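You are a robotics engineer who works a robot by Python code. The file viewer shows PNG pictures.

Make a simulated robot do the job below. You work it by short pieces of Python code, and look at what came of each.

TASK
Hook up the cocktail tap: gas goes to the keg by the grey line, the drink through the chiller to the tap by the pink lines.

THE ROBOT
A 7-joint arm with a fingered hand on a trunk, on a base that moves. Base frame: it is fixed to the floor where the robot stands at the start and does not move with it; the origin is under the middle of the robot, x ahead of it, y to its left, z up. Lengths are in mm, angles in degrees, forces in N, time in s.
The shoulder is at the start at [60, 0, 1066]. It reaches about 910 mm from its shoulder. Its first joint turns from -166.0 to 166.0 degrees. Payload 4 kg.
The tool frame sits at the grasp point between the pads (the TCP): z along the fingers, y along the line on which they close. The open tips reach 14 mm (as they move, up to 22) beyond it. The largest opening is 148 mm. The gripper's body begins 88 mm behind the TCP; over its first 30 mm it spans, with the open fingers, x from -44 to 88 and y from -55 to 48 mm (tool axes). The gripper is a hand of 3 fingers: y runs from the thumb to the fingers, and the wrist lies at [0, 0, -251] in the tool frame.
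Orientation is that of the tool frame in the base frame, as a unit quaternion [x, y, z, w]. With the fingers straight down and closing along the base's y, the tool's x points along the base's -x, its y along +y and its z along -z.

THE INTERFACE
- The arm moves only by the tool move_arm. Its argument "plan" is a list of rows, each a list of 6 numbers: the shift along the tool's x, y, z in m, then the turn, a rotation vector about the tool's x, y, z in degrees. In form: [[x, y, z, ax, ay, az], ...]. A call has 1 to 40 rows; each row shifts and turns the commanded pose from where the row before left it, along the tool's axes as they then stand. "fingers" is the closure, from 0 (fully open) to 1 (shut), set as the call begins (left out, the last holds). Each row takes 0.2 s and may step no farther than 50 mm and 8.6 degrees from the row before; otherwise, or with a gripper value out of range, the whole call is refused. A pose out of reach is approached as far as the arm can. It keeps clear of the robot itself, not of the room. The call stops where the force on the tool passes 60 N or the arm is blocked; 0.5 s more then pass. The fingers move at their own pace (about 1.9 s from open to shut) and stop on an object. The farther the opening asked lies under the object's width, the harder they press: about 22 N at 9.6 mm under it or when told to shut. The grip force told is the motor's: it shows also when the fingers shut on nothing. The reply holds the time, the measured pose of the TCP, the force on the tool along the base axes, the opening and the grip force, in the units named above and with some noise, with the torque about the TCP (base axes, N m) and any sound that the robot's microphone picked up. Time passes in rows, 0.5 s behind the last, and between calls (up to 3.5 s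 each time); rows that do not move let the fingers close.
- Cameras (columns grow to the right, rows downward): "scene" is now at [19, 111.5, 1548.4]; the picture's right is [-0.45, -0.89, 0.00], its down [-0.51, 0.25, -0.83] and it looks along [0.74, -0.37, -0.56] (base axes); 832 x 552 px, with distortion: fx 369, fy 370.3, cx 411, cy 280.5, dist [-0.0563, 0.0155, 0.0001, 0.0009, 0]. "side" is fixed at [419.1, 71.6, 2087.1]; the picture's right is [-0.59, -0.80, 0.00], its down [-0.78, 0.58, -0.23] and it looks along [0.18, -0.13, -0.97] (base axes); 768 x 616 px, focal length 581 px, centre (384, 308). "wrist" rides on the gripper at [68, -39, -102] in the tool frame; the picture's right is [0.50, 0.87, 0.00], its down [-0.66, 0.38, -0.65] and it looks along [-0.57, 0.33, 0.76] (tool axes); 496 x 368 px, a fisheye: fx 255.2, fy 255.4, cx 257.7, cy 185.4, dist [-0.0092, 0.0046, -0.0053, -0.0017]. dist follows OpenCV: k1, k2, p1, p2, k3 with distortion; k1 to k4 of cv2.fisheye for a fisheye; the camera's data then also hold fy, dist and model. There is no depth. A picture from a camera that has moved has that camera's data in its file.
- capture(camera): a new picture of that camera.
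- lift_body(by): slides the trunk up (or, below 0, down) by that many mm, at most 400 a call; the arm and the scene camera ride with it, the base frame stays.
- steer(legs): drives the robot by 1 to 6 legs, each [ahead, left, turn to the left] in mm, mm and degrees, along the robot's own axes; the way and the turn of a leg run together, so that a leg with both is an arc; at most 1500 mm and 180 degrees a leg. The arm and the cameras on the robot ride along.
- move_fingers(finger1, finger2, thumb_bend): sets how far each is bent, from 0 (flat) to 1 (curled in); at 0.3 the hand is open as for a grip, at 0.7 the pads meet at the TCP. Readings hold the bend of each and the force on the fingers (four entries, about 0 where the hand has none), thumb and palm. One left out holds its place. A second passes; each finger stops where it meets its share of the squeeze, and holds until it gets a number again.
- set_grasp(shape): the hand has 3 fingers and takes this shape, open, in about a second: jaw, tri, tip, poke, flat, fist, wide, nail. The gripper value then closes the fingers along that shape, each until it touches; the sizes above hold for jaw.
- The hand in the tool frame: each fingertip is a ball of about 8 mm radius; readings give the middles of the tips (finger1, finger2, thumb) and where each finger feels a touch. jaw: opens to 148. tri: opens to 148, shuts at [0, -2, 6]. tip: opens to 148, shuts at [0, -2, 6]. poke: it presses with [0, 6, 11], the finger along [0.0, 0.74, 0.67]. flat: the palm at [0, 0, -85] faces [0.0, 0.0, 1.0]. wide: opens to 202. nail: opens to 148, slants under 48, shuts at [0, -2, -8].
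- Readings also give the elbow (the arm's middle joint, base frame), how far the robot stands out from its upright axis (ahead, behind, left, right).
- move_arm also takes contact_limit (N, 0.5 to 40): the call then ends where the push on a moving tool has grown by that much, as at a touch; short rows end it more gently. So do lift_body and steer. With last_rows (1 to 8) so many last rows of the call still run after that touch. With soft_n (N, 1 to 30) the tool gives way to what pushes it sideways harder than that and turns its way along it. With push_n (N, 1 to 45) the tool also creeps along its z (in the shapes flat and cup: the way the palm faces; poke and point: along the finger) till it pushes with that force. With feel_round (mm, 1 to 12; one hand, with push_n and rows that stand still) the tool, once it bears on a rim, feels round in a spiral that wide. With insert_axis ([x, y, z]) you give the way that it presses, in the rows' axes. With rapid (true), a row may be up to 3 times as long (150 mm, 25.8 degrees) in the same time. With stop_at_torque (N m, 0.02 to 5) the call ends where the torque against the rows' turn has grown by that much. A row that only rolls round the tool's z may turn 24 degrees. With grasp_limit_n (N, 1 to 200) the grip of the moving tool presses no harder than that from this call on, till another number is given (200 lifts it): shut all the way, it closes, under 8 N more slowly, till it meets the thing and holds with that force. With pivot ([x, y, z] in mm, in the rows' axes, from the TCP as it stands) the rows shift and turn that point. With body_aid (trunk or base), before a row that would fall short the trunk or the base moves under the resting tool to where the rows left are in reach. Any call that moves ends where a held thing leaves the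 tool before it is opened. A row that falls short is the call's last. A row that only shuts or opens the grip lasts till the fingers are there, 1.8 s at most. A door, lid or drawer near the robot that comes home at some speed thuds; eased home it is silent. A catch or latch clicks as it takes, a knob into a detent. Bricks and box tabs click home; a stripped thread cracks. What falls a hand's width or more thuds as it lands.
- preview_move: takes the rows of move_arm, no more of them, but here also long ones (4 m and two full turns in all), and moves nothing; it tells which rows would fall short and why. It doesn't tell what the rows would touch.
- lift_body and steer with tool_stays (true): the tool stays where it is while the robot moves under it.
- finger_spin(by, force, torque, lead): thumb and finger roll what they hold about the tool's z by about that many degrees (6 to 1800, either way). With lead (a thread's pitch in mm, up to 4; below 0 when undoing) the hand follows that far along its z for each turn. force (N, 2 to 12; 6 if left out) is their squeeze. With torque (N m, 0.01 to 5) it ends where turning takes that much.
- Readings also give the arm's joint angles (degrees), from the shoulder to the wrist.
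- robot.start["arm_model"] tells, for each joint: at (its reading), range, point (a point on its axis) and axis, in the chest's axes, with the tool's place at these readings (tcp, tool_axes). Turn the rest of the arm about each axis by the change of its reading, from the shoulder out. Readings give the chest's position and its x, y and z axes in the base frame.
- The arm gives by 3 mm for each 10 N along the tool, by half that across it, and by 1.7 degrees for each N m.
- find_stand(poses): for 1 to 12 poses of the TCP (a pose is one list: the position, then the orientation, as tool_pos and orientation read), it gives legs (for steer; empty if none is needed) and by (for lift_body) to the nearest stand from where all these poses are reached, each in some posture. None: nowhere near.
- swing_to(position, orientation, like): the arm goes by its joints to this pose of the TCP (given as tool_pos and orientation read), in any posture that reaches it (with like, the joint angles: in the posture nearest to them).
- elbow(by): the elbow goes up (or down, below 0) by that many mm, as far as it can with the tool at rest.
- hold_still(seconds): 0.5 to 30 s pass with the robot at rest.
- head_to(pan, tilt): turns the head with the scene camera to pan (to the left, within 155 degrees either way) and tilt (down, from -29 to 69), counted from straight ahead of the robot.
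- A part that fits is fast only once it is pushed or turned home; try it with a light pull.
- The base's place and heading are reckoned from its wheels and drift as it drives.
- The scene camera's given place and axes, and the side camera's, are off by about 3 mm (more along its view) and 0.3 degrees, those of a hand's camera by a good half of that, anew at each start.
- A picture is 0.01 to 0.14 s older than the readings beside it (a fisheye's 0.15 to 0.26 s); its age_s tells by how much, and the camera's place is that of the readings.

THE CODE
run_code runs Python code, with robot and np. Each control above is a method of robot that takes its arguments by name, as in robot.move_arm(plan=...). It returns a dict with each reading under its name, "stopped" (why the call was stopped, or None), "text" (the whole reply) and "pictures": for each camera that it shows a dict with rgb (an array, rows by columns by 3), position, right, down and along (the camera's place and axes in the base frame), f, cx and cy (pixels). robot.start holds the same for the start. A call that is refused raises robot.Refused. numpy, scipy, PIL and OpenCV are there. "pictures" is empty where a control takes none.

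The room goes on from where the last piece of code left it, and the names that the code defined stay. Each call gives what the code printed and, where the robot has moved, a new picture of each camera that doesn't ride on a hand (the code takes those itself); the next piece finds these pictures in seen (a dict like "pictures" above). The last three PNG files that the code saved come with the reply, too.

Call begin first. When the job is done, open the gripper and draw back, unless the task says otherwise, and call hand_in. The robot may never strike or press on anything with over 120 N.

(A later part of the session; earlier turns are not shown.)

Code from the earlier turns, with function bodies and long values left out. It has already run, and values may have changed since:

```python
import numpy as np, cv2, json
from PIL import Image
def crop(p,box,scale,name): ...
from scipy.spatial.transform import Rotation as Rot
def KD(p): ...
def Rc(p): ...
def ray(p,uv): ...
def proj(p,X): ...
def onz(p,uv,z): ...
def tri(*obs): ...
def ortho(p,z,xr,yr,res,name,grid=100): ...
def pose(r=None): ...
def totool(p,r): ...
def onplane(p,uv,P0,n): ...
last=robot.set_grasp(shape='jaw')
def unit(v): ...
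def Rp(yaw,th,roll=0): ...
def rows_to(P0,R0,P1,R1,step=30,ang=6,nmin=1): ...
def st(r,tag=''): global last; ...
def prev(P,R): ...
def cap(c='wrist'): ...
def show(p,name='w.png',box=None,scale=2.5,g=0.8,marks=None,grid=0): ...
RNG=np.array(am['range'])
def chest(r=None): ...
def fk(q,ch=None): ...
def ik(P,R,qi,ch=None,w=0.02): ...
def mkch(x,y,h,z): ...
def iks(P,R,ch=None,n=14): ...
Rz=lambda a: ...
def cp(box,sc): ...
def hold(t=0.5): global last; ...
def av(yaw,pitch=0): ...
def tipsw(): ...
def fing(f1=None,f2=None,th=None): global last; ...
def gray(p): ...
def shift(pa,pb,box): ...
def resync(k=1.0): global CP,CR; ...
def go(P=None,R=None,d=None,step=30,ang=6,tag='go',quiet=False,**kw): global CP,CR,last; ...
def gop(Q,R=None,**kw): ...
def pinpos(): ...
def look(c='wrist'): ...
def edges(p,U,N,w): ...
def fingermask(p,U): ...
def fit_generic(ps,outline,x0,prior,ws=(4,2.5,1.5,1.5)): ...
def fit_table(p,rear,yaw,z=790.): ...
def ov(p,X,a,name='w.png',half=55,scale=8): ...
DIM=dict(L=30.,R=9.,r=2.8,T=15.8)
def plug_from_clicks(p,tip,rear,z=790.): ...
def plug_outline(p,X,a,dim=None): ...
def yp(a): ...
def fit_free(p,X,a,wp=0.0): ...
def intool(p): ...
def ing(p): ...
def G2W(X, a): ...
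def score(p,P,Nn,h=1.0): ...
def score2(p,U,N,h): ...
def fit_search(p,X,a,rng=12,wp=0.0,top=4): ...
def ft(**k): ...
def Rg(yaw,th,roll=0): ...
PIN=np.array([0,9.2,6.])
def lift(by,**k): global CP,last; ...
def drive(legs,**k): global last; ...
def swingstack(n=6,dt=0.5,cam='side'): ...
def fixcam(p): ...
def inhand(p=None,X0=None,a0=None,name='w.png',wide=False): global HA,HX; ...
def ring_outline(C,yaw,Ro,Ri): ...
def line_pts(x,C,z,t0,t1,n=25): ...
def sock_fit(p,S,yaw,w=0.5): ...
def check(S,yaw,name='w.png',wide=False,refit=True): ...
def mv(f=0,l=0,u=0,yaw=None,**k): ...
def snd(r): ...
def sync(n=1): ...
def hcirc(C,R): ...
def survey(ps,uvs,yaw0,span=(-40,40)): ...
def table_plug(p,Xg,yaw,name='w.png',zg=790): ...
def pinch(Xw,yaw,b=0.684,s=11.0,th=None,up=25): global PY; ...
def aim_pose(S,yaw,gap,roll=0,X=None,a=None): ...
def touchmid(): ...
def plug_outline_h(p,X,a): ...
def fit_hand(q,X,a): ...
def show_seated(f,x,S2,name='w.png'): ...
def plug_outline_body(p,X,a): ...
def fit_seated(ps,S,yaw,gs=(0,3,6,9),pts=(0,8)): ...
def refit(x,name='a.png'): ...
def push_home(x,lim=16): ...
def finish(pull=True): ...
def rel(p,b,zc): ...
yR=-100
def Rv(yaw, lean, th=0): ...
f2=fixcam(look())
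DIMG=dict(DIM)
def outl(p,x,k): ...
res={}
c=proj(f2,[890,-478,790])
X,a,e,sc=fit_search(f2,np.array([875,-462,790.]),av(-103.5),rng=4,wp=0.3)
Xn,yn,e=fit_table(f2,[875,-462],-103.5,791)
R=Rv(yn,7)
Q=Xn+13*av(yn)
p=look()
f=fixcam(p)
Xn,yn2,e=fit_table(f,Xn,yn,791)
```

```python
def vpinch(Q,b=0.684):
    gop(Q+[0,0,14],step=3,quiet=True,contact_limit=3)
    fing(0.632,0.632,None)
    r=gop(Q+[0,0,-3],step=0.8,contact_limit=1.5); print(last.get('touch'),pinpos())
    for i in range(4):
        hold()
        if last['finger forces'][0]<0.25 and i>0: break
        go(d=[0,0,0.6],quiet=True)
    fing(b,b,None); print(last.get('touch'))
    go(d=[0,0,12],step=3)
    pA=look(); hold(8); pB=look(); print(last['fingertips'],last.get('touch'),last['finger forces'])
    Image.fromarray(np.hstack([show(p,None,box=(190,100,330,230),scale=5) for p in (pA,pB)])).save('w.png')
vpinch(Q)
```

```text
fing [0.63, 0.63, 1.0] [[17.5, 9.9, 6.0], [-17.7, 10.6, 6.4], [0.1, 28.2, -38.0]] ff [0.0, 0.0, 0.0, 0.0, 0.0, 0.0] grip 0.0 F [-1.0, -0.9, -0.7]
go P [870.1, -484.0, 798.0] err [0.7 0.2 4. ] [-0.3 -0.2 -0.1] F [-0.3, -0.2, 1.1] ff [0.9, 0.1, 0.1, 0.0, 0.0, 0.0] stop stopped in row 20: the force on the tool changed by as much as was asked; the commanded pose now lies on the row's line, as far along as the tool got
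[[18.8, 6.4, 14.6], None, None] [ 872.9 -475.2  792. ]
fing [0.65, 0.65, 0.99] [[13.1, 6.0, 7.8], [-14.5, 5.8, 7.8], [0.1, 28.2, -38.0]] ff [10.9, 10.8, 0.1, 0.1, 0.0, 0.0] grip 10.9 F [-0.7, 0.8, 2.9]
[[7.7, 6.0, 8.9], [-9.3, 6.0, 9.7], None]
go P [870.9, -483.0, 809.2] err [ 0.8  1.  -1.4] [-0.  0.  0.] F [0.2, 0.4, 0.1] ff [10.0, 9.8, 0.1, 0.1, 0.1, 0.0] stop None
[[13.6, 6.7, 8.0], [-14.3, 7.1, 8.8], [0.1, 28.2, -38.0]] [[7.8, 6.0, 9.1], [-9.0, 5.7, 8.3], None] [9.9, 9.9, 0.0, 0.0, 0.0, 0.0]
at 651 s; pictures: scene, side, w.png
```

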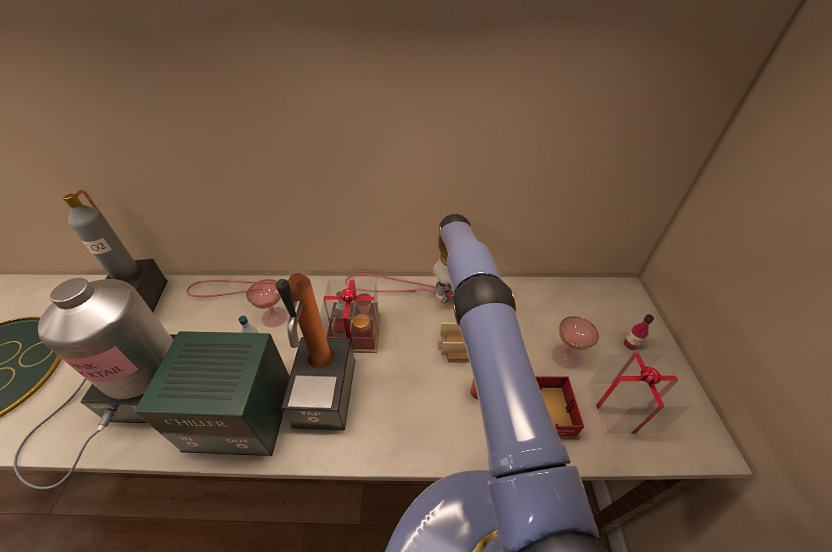

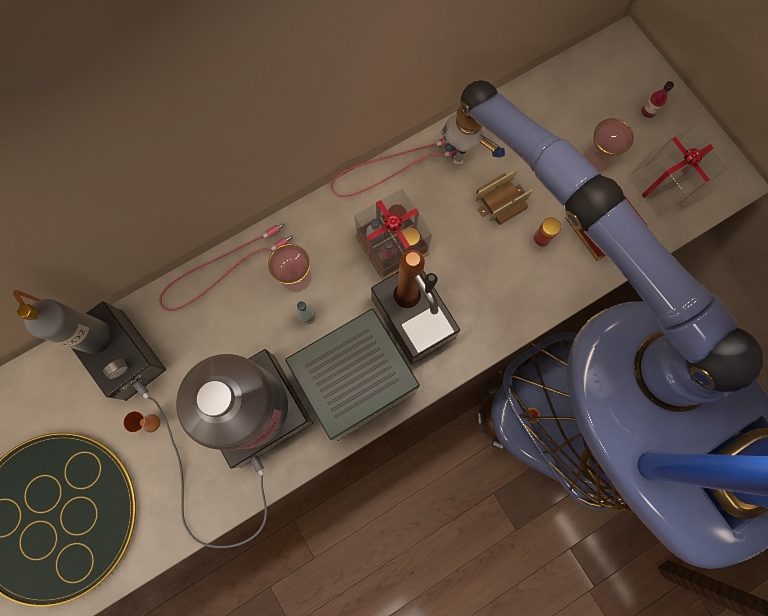

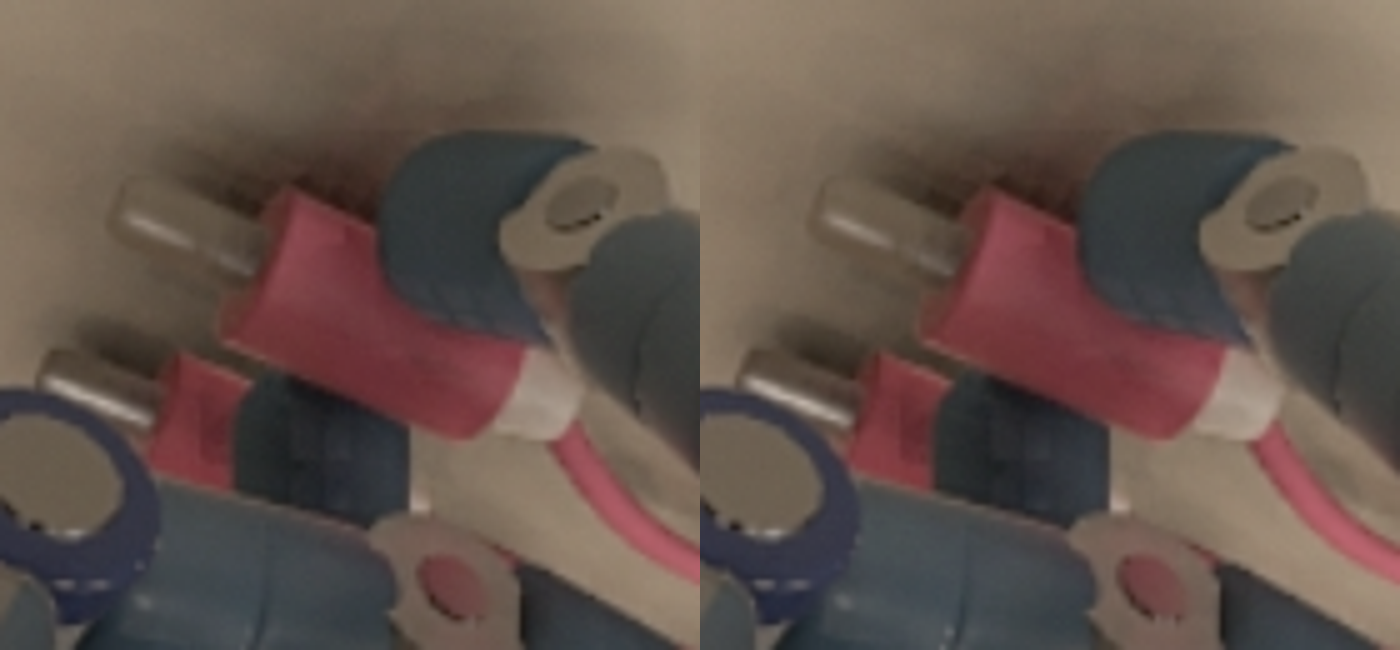

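```python
gop([872,-470,900],Rv(yn,15),step=10)
gop([872,-455,1080],Rv(yn,42),step=12); print(last['joint angles'])
lift(last['trunk travel left (down, up)'][1]-4)
gop([875,-450,1330],Rv(yn,72),step=12); print(last['joint angles'])
hold(1)
prev(np.array([865,-450,1600])-Rv(yn,105)@PIN,Rv(yn,105))
```

```text
go P [868.6, -477.4, 905.3] err [ 0.1  1.2 -0.5] [0.2 0.4 0.1] F [-0.1, 0.4, -0.1] ff [9.9, 9.8, 0.1, 0.1, 0.0, 0.0] stop None
go P [867.5, -463.4, 1083.6] err [ 1.4 -0.3 -0.9] [ 0.4  0.2 -0.1] F [0.5, 1.0, -1.1] ff [10.0, 9.6, 0.0, 0.1, 0.1, 0.0] stop None
[-25.7, 33.8, -23.6, 84.0, 2.3, 24.2, -73.1]
lift [867.5, -464.0, 1121.2] [-586.0, 4.0] None
go P [867.6, -460.3, 1224.5] err [   0.2   -2.6 -107.4] [ 3.3 14.9  0.2] F [-1.4, -0.2, 0.7] ff [0.1, 0.0, 0.0, 0.0, 0.0, 0.0] stop stopped in row 11: the held thing left the tool; the commanded pose is now the measured one
[-38.7, 26.2, -37.0, 89.0, -5.8, 15.0, -64.7]
every row is in reach
fingertips at the last pose, as now bent (base frame): [[868.0, -454.0, 1591.0], [863.0, -453.0, 1611.0], [827.0, -422.0, 1589.0]]
at 662 s; pictures: scene, side
```

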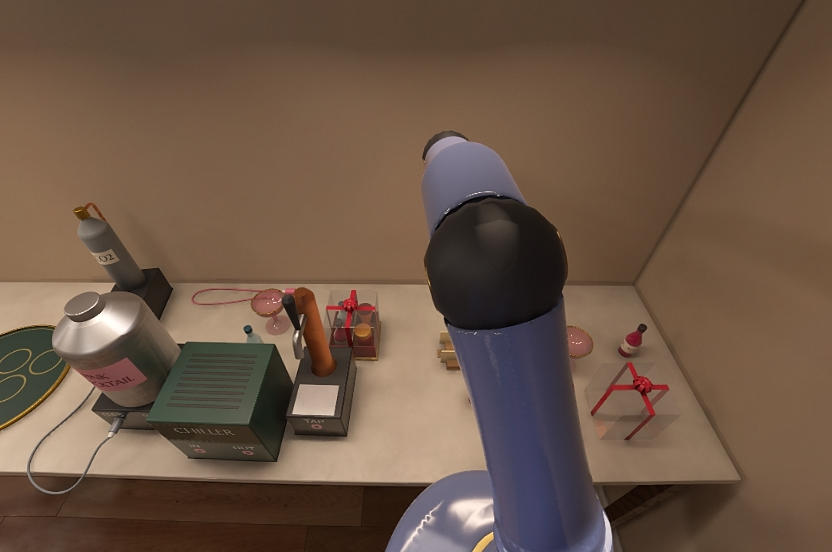

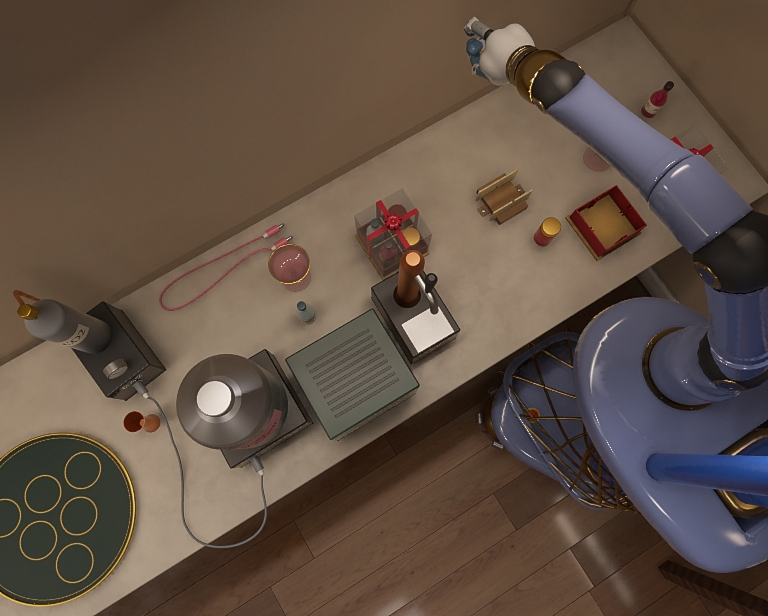

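```python
print(last['text'][:900])
p=look(); show(p,'w.png',scale=2.5,grid=50)
show(seen['side'],'a.png',box=(280,40,620,260),scale=4,g=0.6,grid=20)
```

```text
clock: 661.8
tool_pos: [867.7, -460.4, 1224.3]
orientation: [0.095, 0.875, -0.051, 0.472]
force: [0.5, 0.8, -0.3]
mean force: [0.27, 0.04, -0.09]
ft_torque: [0.02, -0.01, -0.02]
opening: 36.9
gripper_force: 0.0
shape: fingers
bend: [0.68, 0.68, 1.0]
finger forces: [0.0, 0.1, 0.0, 0.0, 0.1, 0.1]
fingertips: [[10.1, 6.0, 5.7], [-9.9, 5.8, 5.8], [0.2, 28.6, -40.1]]
joint angles: [-38.7, 26.2, -37.0, 89.0, -5.8, 15.0, -64.8]
elbow: [350.8, -395.3, 1441.2]
trunk travel left (down, up): [-586.0, 4.0]
robot x, y, heading: [133.7, -471.6, -4.6]
stands out: [756.0, 346.0, 329.0, 321.0]
chest position: [130.5, -470.4, 1149.6]
chest axes: [[0.9969, -0.0793, -0.0001], [0.0793, 0.9969, -0.0001], [0.0001, 0.0001, 1.0]]
head pan, tilt: [-0.1, 44.9]
heard: thud, thud
at 662 s; pictures: scene, side, w.png, a.png
```

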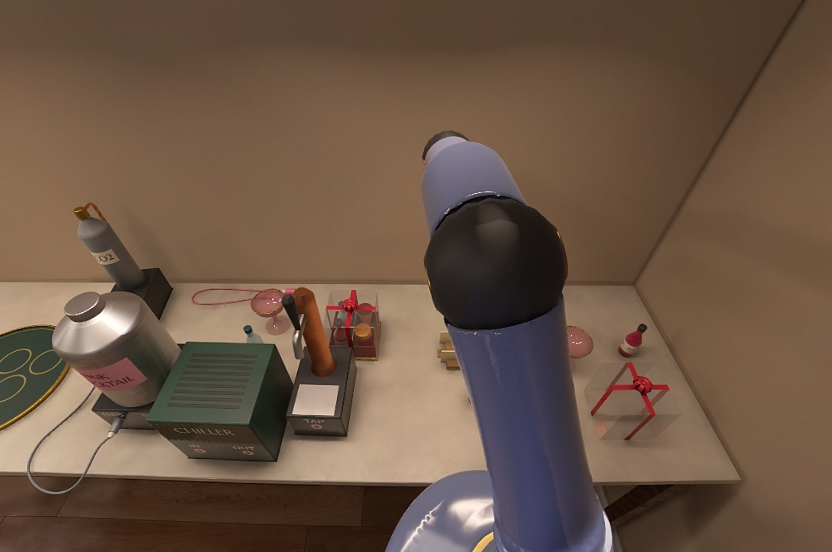

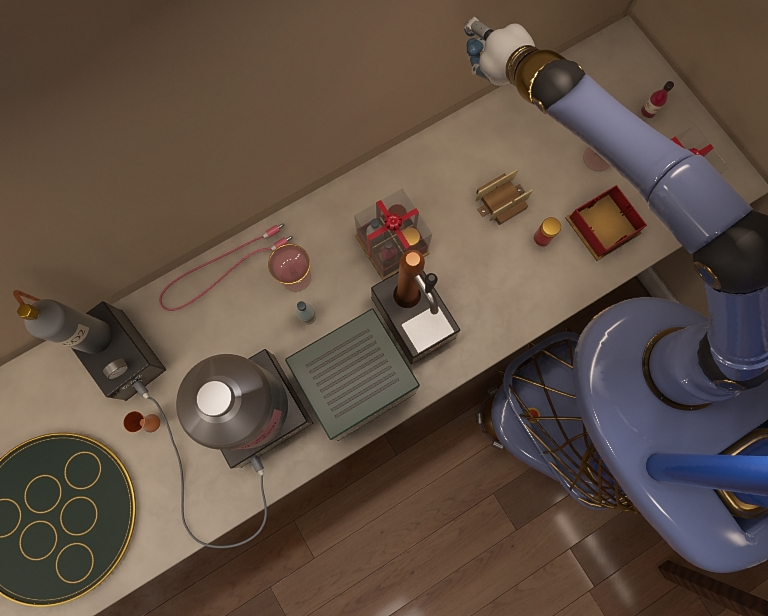

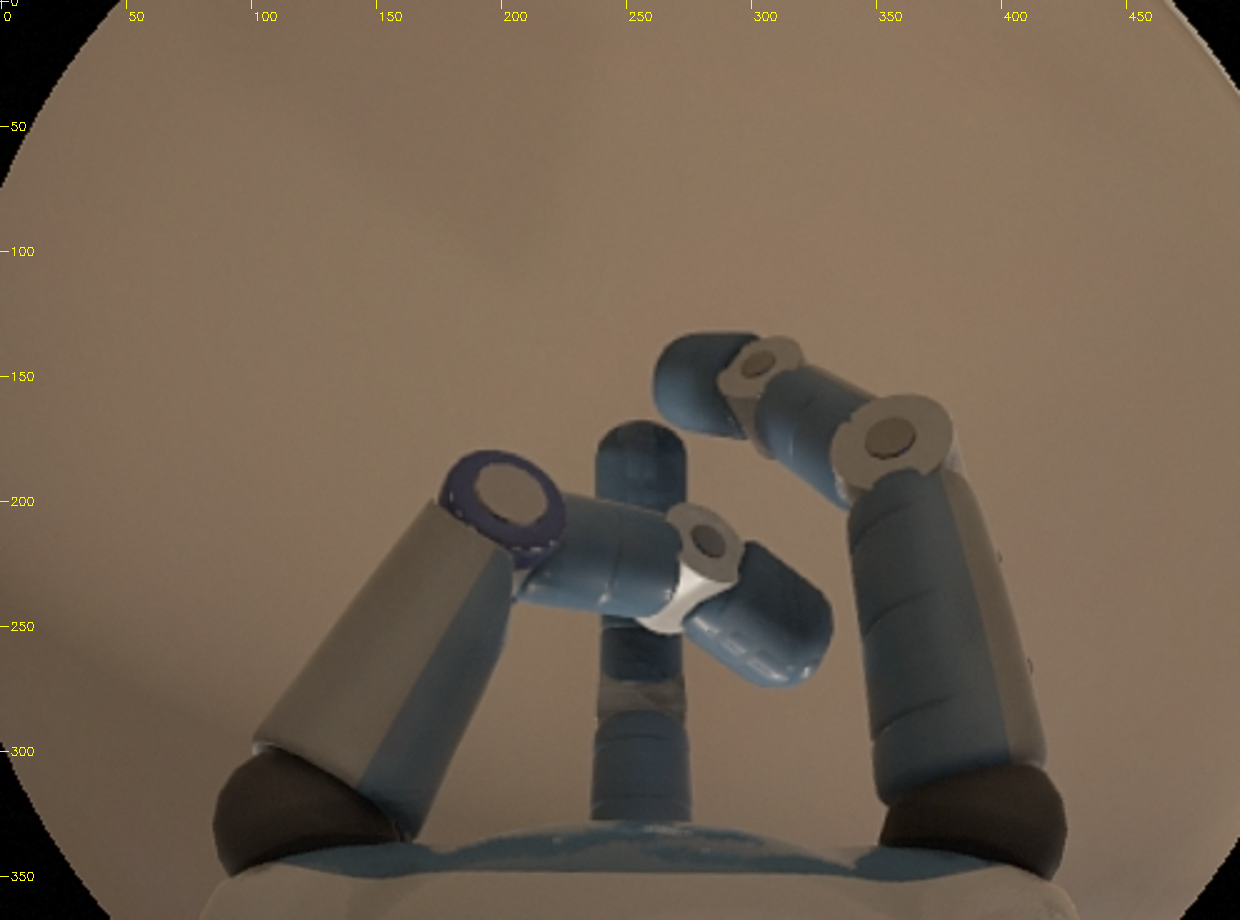

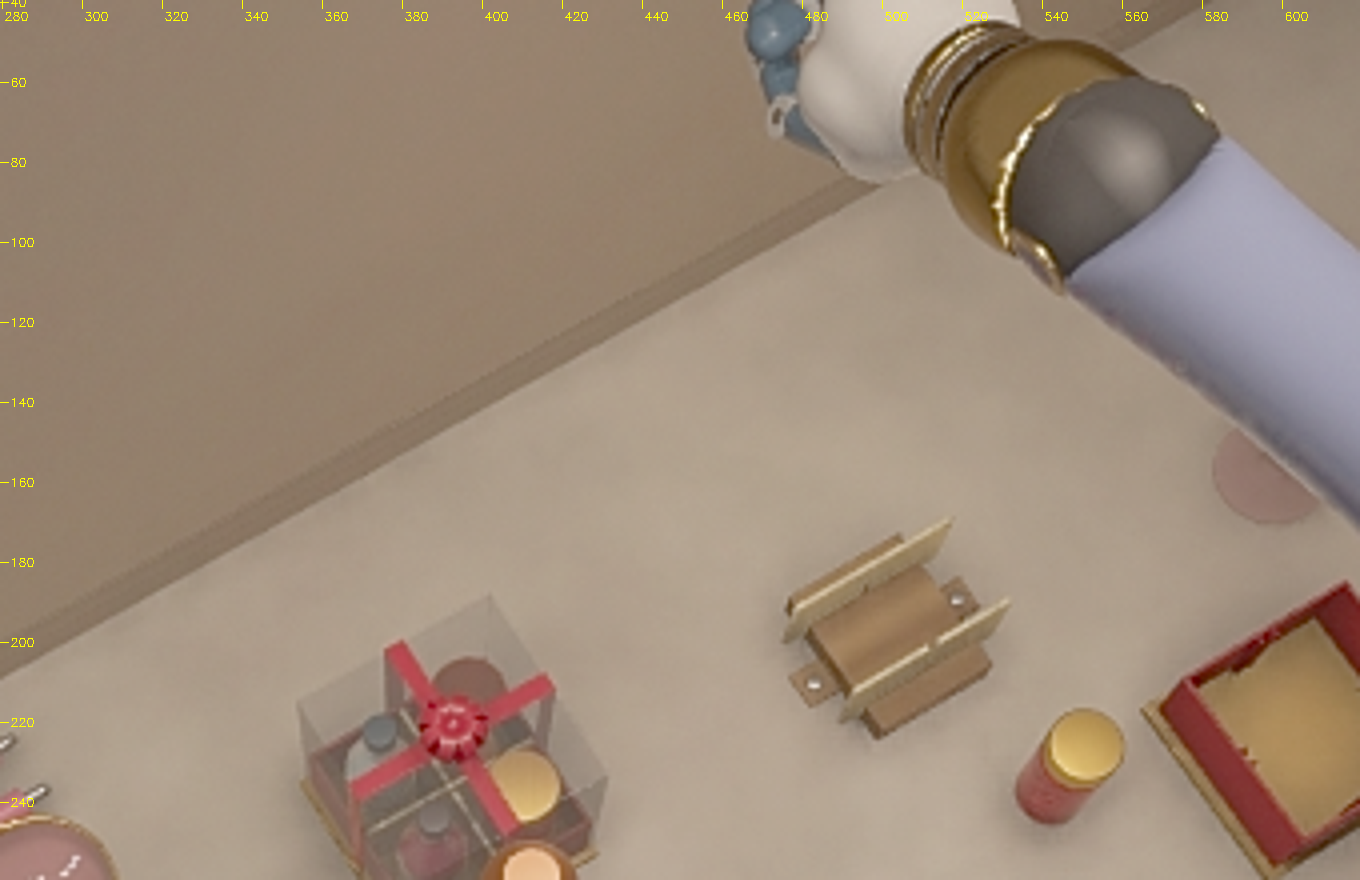

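```python
go([640,-470,1200],Rv(yn,40)); 
drive([[-230,60,0]])
b=last['robot x, y, heading']
go([b[0]+370,b[1]-260,1100],Rp(-100,0,10)); print(last['joint angles'],last['stands out'])
lift(-400); lift(-150)
robot.head_to(pan=0,tilt=40); p=look('scene'); print(p['position']); show(p,'a.png',scale=1.8,g=0.55,grid=50)
```

```text
go P [640.2, -471.4, 1200.5] err [ 0.2 -1.4  0.5] [ 0.1 -0.1  0.4] F [0.8, -0.4, 0.2] ff [0.0, 0.1, 0.0, 0.0, 0.0, 0.0] stop None
base [-96.8, -394.8, -5.0] tool [415.3, -395.4, 1202.0] stop None ff [0.0, 0.0, 0.1, 0.0, 0.0, 0.0]
go P [271.3, -654.4, 1099.3] err [-1.9  0.4 -0.7] [ 0.3  0.2 -0.2] F [-1.1, -0.1, 0.3] ff [0.1, 0.0, 0.1, 0.0, 0.0, 0.0] stop None
[-70.6, -37.9, -85.7, 116.1, -40.9, 62.3, -83.6] [434.0, 325.0, 329.0, 318.0]
lift [272.3, -652.5, 699.7] [-186.0, 404.0] None
lift [270.7, -654.0, 548.4] [-36.0, 554.0] None
[ -58.2 -245.7 1077.9]
at 681 s; pictures: scene, side, a.png
```

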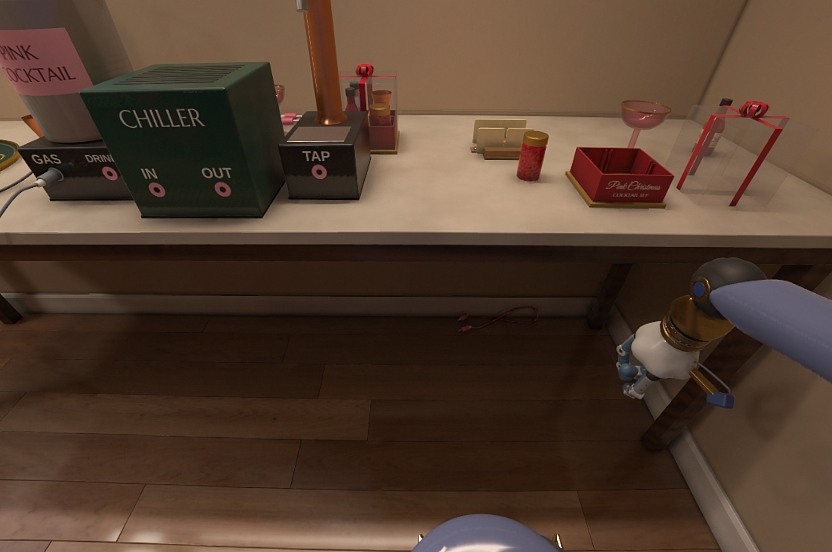

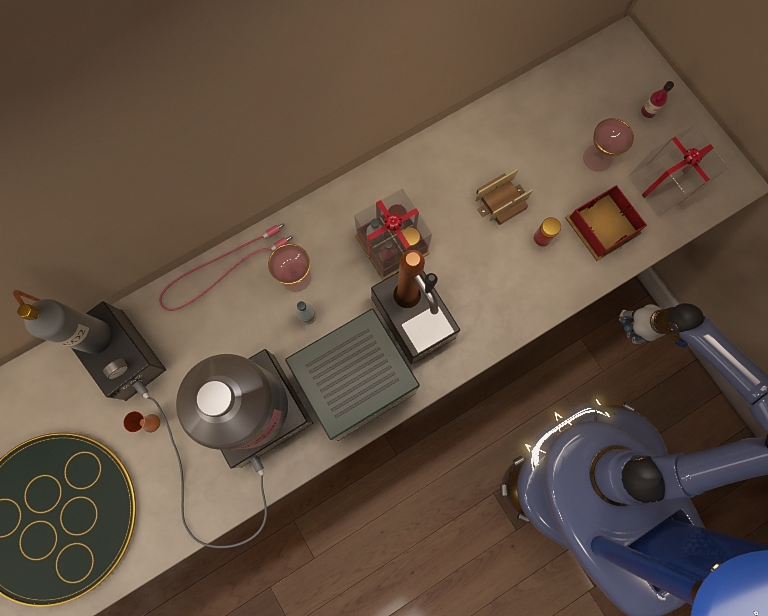

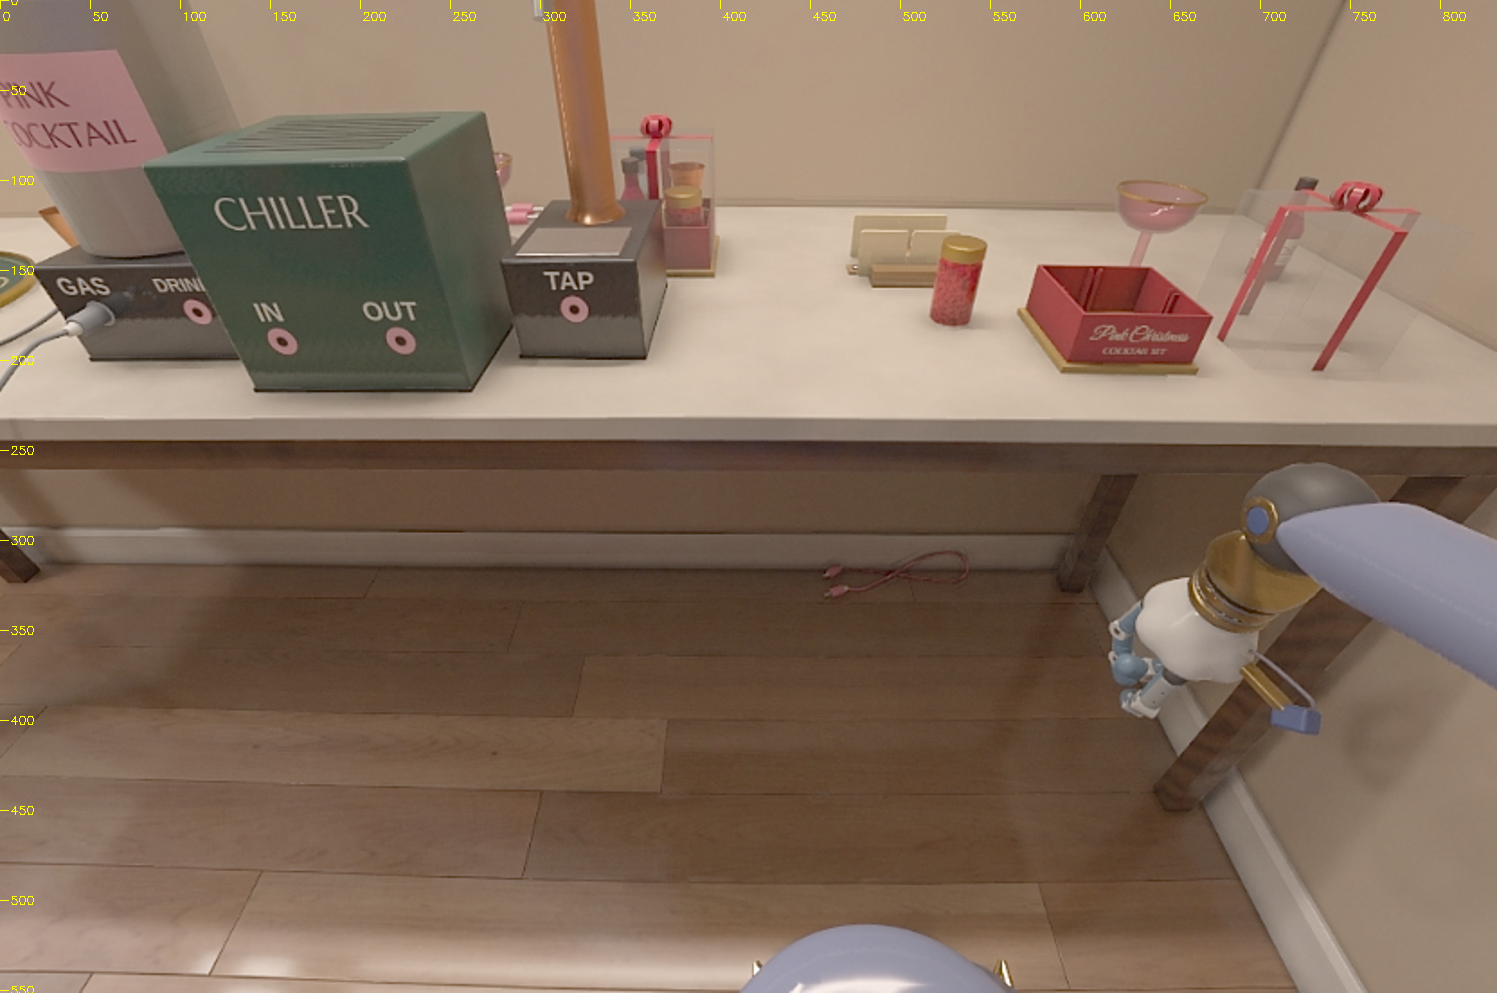

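```python
show(p,'a.png',box=(440,285,560,345),scale=12,g=0.45,grid=10)
print('near',onz(p,(464.5,328.8),9),'far',onz(p,(462.3,317.7),9),'skirting foot',onz(p,(400,316),0),onz(p,(560,317),0))
print('edge',onz(p,(411,232.5),781),'legs',onz(p,(594,328),0),onz(p,(652,449),0))
E=onz(p,(411,232.5),781)
for v,dx in ((244.5,0),(261.5,20),(261.5,45)): print(v,dx,onplane(p,(411,v),E+av(-5)*dx,av(-5)))
print(last['joint angles'],last['elbow'],last['chest position'],last['stands out'])
show(seen['side'],'b.png',box=(470,380,768,616),scale=4,g=0.6,grid=20)
```

```text
near [ 901.9 -533.9    9. ] far [ 961.9 -536.5    9. ] skirting foot [1000.9 -287.4    0. ] [ 940.2 -939.6    0. ]
edge [ 403.9 -283.5  781. ] legs [  869. -1053.     0.] [  380.4 -1007.2     0. ]
244.5 0 [ 403.9 -283.5  759.6]
261.5 20 [ 423.8 -285.2  712.3]
261.5 45 [ 448.7 -287.2  693.4]
[-70.9, -37.9, -86.1, 116.4, -41.3, 61.9, -83.2] [-82.1, -599.8, 870.4] [-94.4, -393.3, 603.4] [434.0, 325.0, 329.0, 318.0]
at 681 s; pictures: a.png, b.png
```

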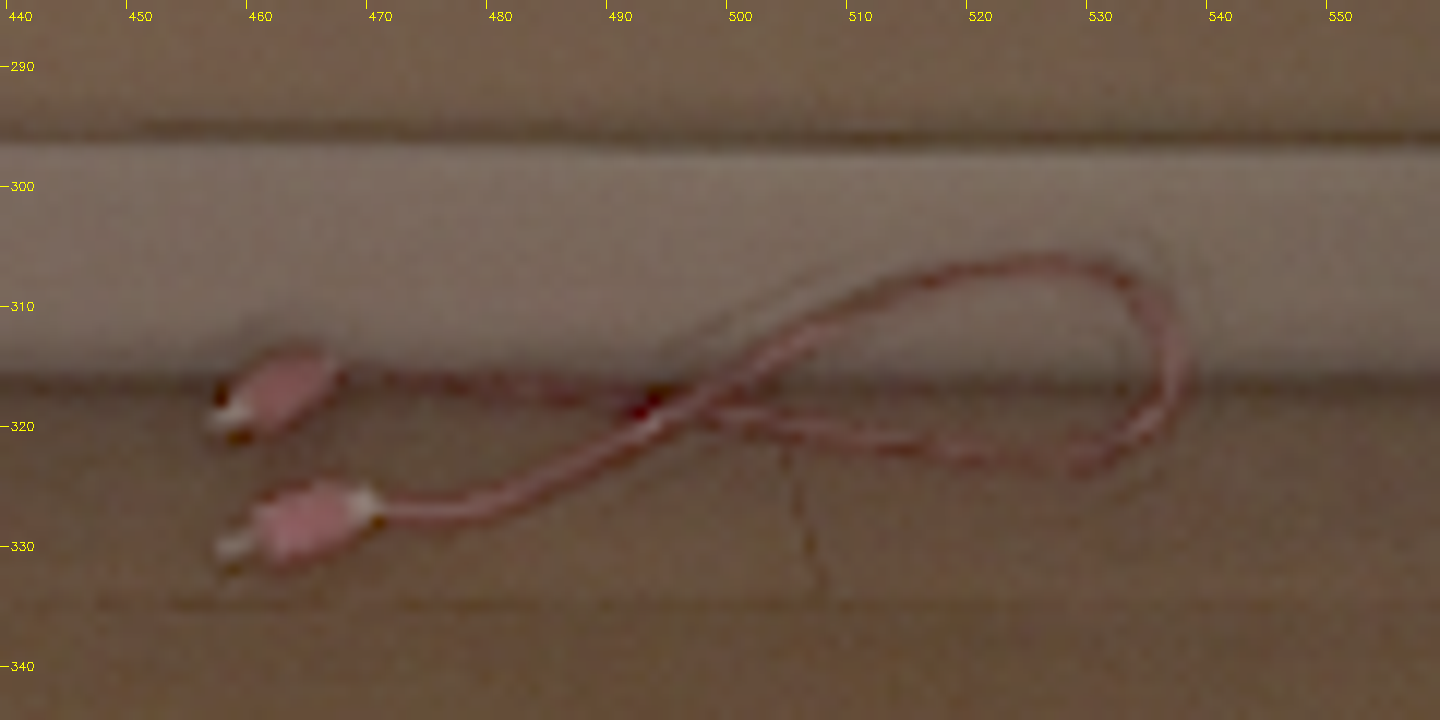

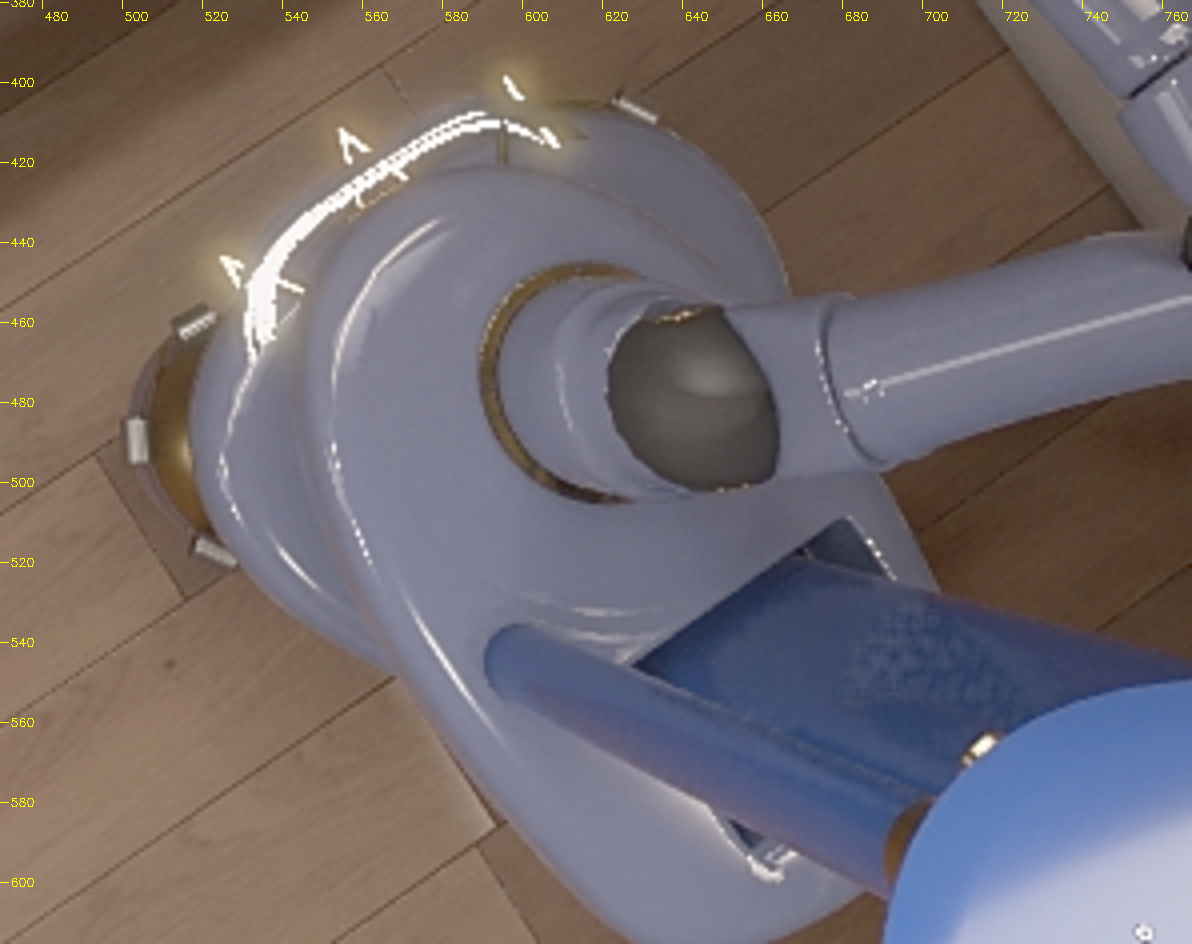

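```python
lift(-32)
b=last['robot x, y, heading']
def relp(f,l,z):
    b=last['robot x, y, heading']; return np.array([b[0],b[1],0])+Rz(b[2])@np.array([f,l,z],float)
def arm(): 
    q=np.array(last['joint angles']); _,_,pts=fk(q); print('q',q,'elbow',last['elbow'],'wrist',pts[5].round(),'chest',last['chest position'],'out',last['stands out'])
go(relp(430,-150,330),Rp(-85,10,5)); arm()
prev(relp(560,-50,110),Rp(-70,35,5))
```

```text
lift [272.3, -654.4, 518.0] [-4.0, 586.0] None
go P [317.3, -580.3, 328.5] err [-1.2  1.4 -1.5] [-0.1  0.  -0.1] F [0.3, -0.2, -0.6] ff [0.0, 0.0, 0.1, 0.0, 0.0, 0.0] stop None
q [-112.9  -44.4 -121.7  127.9  -76.8   44.2  -53.1] elbow [75.2, -624.7, 797.2] wrist [ 292. -538.  574.] chest [-95.1, -393.8, 570.7] out [471.0, 325.0, 329.0, 318.0]
every row is in reach
fingertips at the last pose, as now bent (base frame): [[449.0, -495.0, 102.0], [467.0, -488.0, 103.0], [440.0, -450.0, 129.0]]
at 684 s; pictures: scene, side
```

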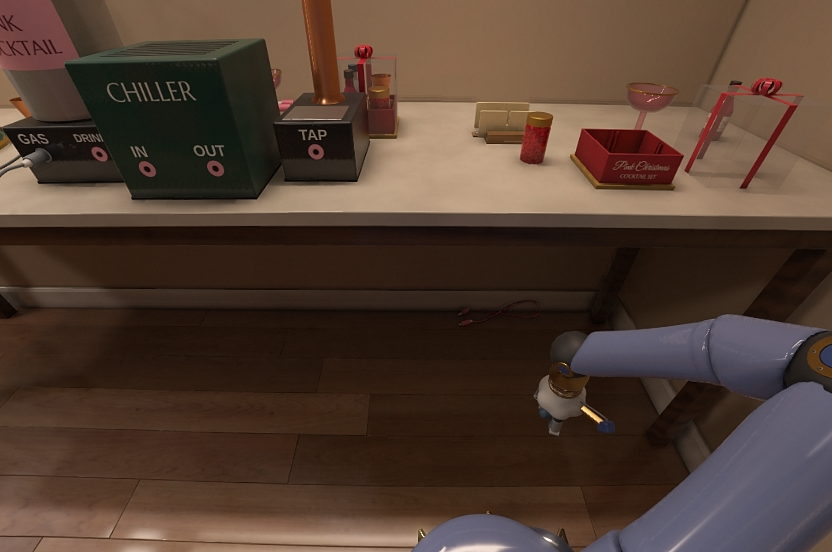

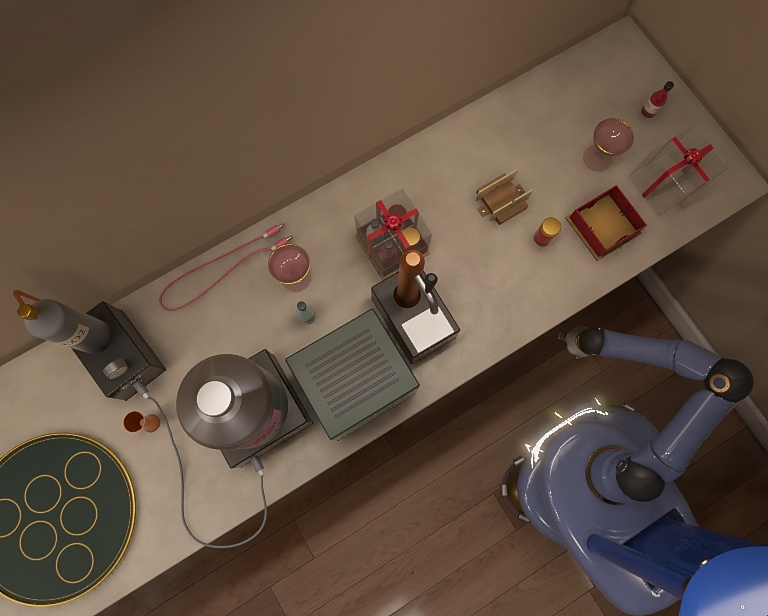

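```python
qa=np.array(last['joint angles'])
Pt=relp(400,-130,420); Rt=Rp(-80,10,5)
qb,e=ik(Pt,Rt,np.array([15,35,5,125,0,30,-80.])); print(qb,e)
for t in np.linspace(0,1,9):
    P,R,pts=fk(qa+(qb-qa)*t); print(round(t,2),'tcp',P.round(),'wrist',pts[5].round(),'elbow',pts[3].round())
```

```text
[  21.6    9.5    4.2  132.2  -13.4   29.5 -110.5] 0.0065904394477302635
0.0 tcp [ 317. -580.  329.] wrist [ 292. -538.  574.] elbow [  72. -625.  798.]
0.12 tcp [ 330. -601.  409.] wrist [ 269. -559.  648.] elbow [   5. -611.  831.]
0.25 tcp [ 329. -616.  480.] wrist [ 242. -562.  709.] elbow [ -46. -575.  860.]
0.38 tcp [ 321. -619.  530.] wrist [ 223. -549.  750.] elbow [ -74. -527.  882.]
0.5 tcp [ 315. -612.  553.] wrist [ 217. -528.  768.] elbow [ -77. -477.  898.]
0.62 tcp [ 311. -602.  547.] wrist [ 225. -510.  764.] elbow [ -58. -436.  907.]
0.75 tcp [ 308. -591.  516.] wrist [ 240. -503.  741.] elbow [ -24. -414.  909.]
0.88 tcp [ 300. -578.  469.] wrist [ 254. -508.  705.] elbow [  15. -414.  905.]
1.0 tcp [ 290. -559.  420.] wrist [ 262. -520.  666.] elbow [  48. -437.  897.]
at 684 s; pictures: none, as the robot has not moved
```

```python
def swing(P,R,like):
    global last
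    last=robot.swing_to(position=[float(v) for v in P],orientation=Rot.from_matrix(R).as_quat().tolist(),like=[float(v) for v in like]); print('swing',last['stopped']); hold(); resync(); arm()
swing(Pt,Rt,qb)
go(relp(470,-100,250),Rp(-75,20,5)); arm()
go(relp(600,-60,70),Rp(-70,35,5)); arm()
```

```text
swing None
q [  22.2    9.3    5.   131.9  -13.6   30.1 -110.2] elbow [46.9, -434.2, 895.6] wrist [ 262. -521.  667.] chest [-95.9, -394.7, 569.1] out [440.0, 325.0, 329.0, 318.0]
go P [365.3, -533.5, 249.5] err [ 2.6  1.9 -0.5] [ 0.  -0.1  0.1] F [0.2, -0.2, 0.6] ff [0.0, 0.0, 0.0, 0.1, 0.1, 0.0] stop None
q [-16.4  45.8 -23.5 124.5 -37.3   1.2 -70.3] elbow [228.6, -360.8, 779.1] wrist [ 322. -457.  485.] chest [-95.9, -394.7, 569.2] out [507.0, 325.0, 329.0, 318.0]
go P [497.5, -506.5, 70.0] err [ 1.8  0.4 -0. ] [ 0.1 -0.2 -0.2] F [0.9, -0.6, -0.6] ff [0.1, 0.0, 0.1, 0.0, 0.0, 0.1] stop None
q [-29.5  89.2 -30.6  79.9 -26.4  10.4 -57.3] elbow [279.0, -273.0, 541.1] wrist [ 432. -378.  275.] chest [-95.8, -394.6, 569.2] out [633.0, 325.0, 329.0, 318.0]
at 693 s; pictures: scene, side
```

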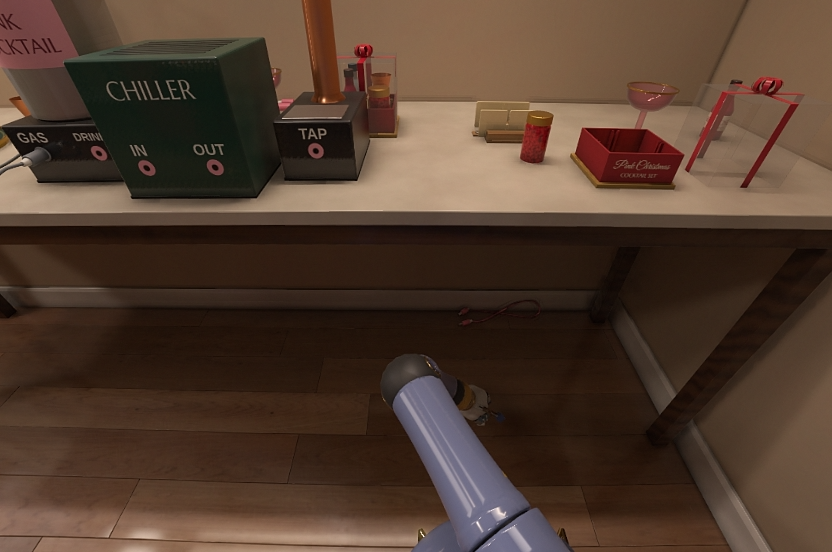

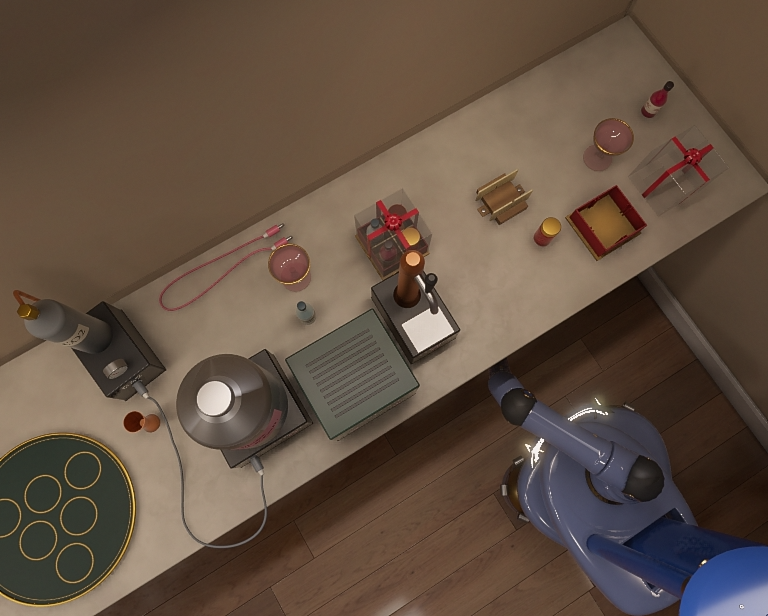

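```python
print(DIM,DIMG)
r=robot.hold_still(seconds=0.5)
print(r['text'])
print(r.keys())
```

```text
{'L': 30.0, 'R': 8.95, 'r': 3.95, 'T': 16.0, 'b0': 5.95, 'b1': 3.85, 'bl': 10.4, 's0': -0.3} {'L': 30.0, 'R': 8.95, 'r': 2.8, 'T': 15.8, 'b0': 5.95, 'b1': 3.85, 'bl': 10.4, 's0': -0.3}
clock: 693.0
tool_pos: [497.2, -506.7, 70.3]
orientation: [-0.151, 0.941, -0.288, 0.095]
force: [-0.2, 0.1, 0.5]
mean force: [-0.07, 0.12, -0.26]
ft_torque: [-0.03, 0.01, 0.02]
opening: 37.8
gripper_force: 0.0
shape: fingers
bend: [0.68, 0.68, 1.0]
finger forces: [0.1, 0.1, 0.0, 0.0, 0.1, 0.1]
fingertips: [[10.1, 6.0, 5.7], [-9.9, 5.8, 5.8], [-0.1, 26.5, -41.6]]
joint angles: [-29.7, 89.2, -30.8, 80.2, -26.4, 10.1, -57.2]
elbow: [275.6, -272.5, 543.2]
trunk travel left (down, up): [-4.0, 586.0]
robot x, y, heading: [-96.8, -394.8, -5.0]
stands out: [633.0, 325.0, 329.0, 318.0]
chest position: [-95.8, -394.6, 569.1]
chest axes: [[0.9968, -0.0806, -0.0001], [0.0806, 0.9968, -0.0001], [0.0001, 0.0001, 1.0]]
head pan, tilt: [-0.1, 40.0]
dict_keys(['stopped', 'text', 'clock', 'tool_pos', 'orientation', 'force', 'mean force', 'ft_torque', 'opening', 'gripper_force', 'shape', 'bend', 'finger forces', 'fingertips', 'joint angles', 'elbow', 'trunk travel left (down, up)', 'robot x, y, heading', 'stands out', 'chest position', 'chest axes', 'head pan, tilt', 'pictures'])
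at 693 s; pictures: scene, side
```

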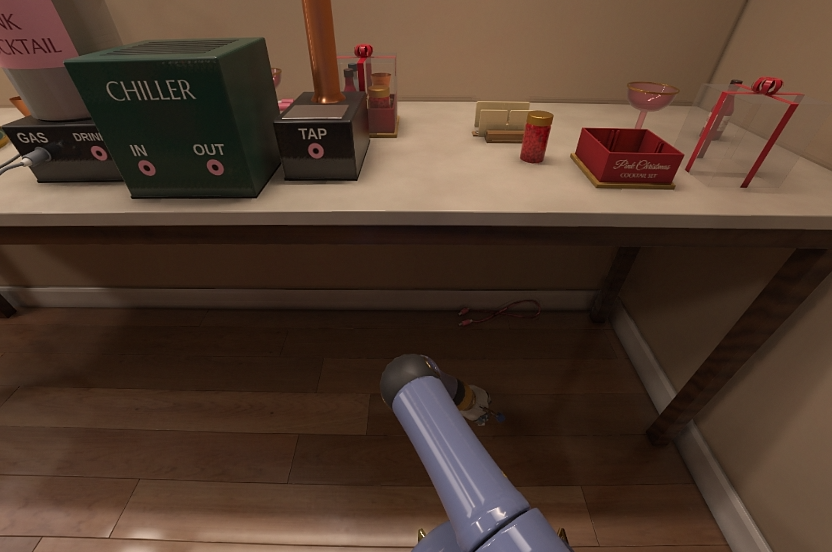

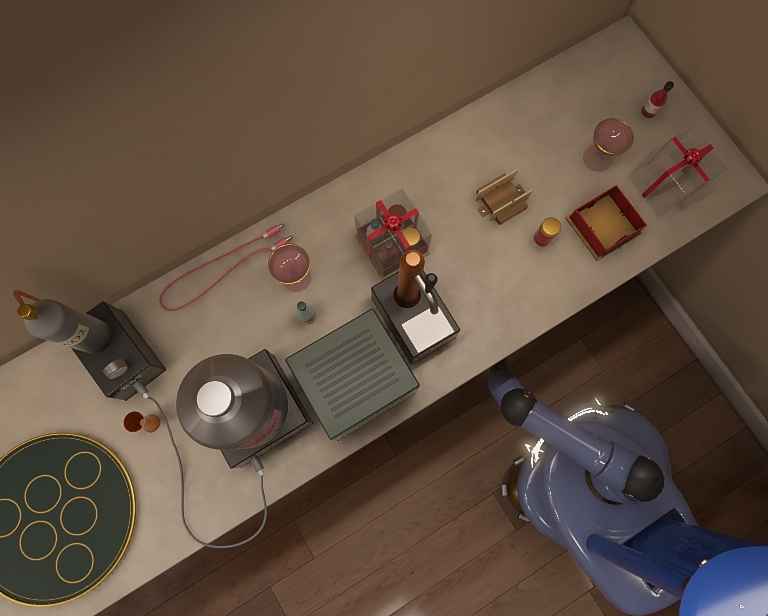

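```python
hold(); resync(); arm()
q=np.array(last['joint angles']); print(fk(q)[2].round()); print(RNG)
ps=seen['scene']; print(ps['position'])
show(ps,'a.png',box=(440,280,560,345),scale=9,g=0.55,grid=10)
p=look(); show(p,'w.png',scale=2,g=0.6)
```

```text
q [-29.7  89.2 -30.8  80.2 -26.5  10.1 -57.2] elbow [275.6, -272.5, 543.2] wrist [ 431. -378.  276.] chest [-95.8, -394.6, 569.1] out [633.0, 325.0, 329.0, 318.0]
[[ -36. -399.  407.]
 [ -36. -399.  569.]
 [  56. -357.  571.]
 [ 277. -274.  543.]
 [ 348. -295.  461.]
 [ 431. -378.  276.]
 [ 450. -414.  218.]]
[[-164.  164.]
 [ -84.  118.]
 [-147.  147.]
 [   2.  147.]
 [-164.  164.]
 [-115.  115.]
 [-172.  172.]]
[ -58.1 -245.5 1043.4]
at 694 s; pictures: scene, side, a.png, w.png
```

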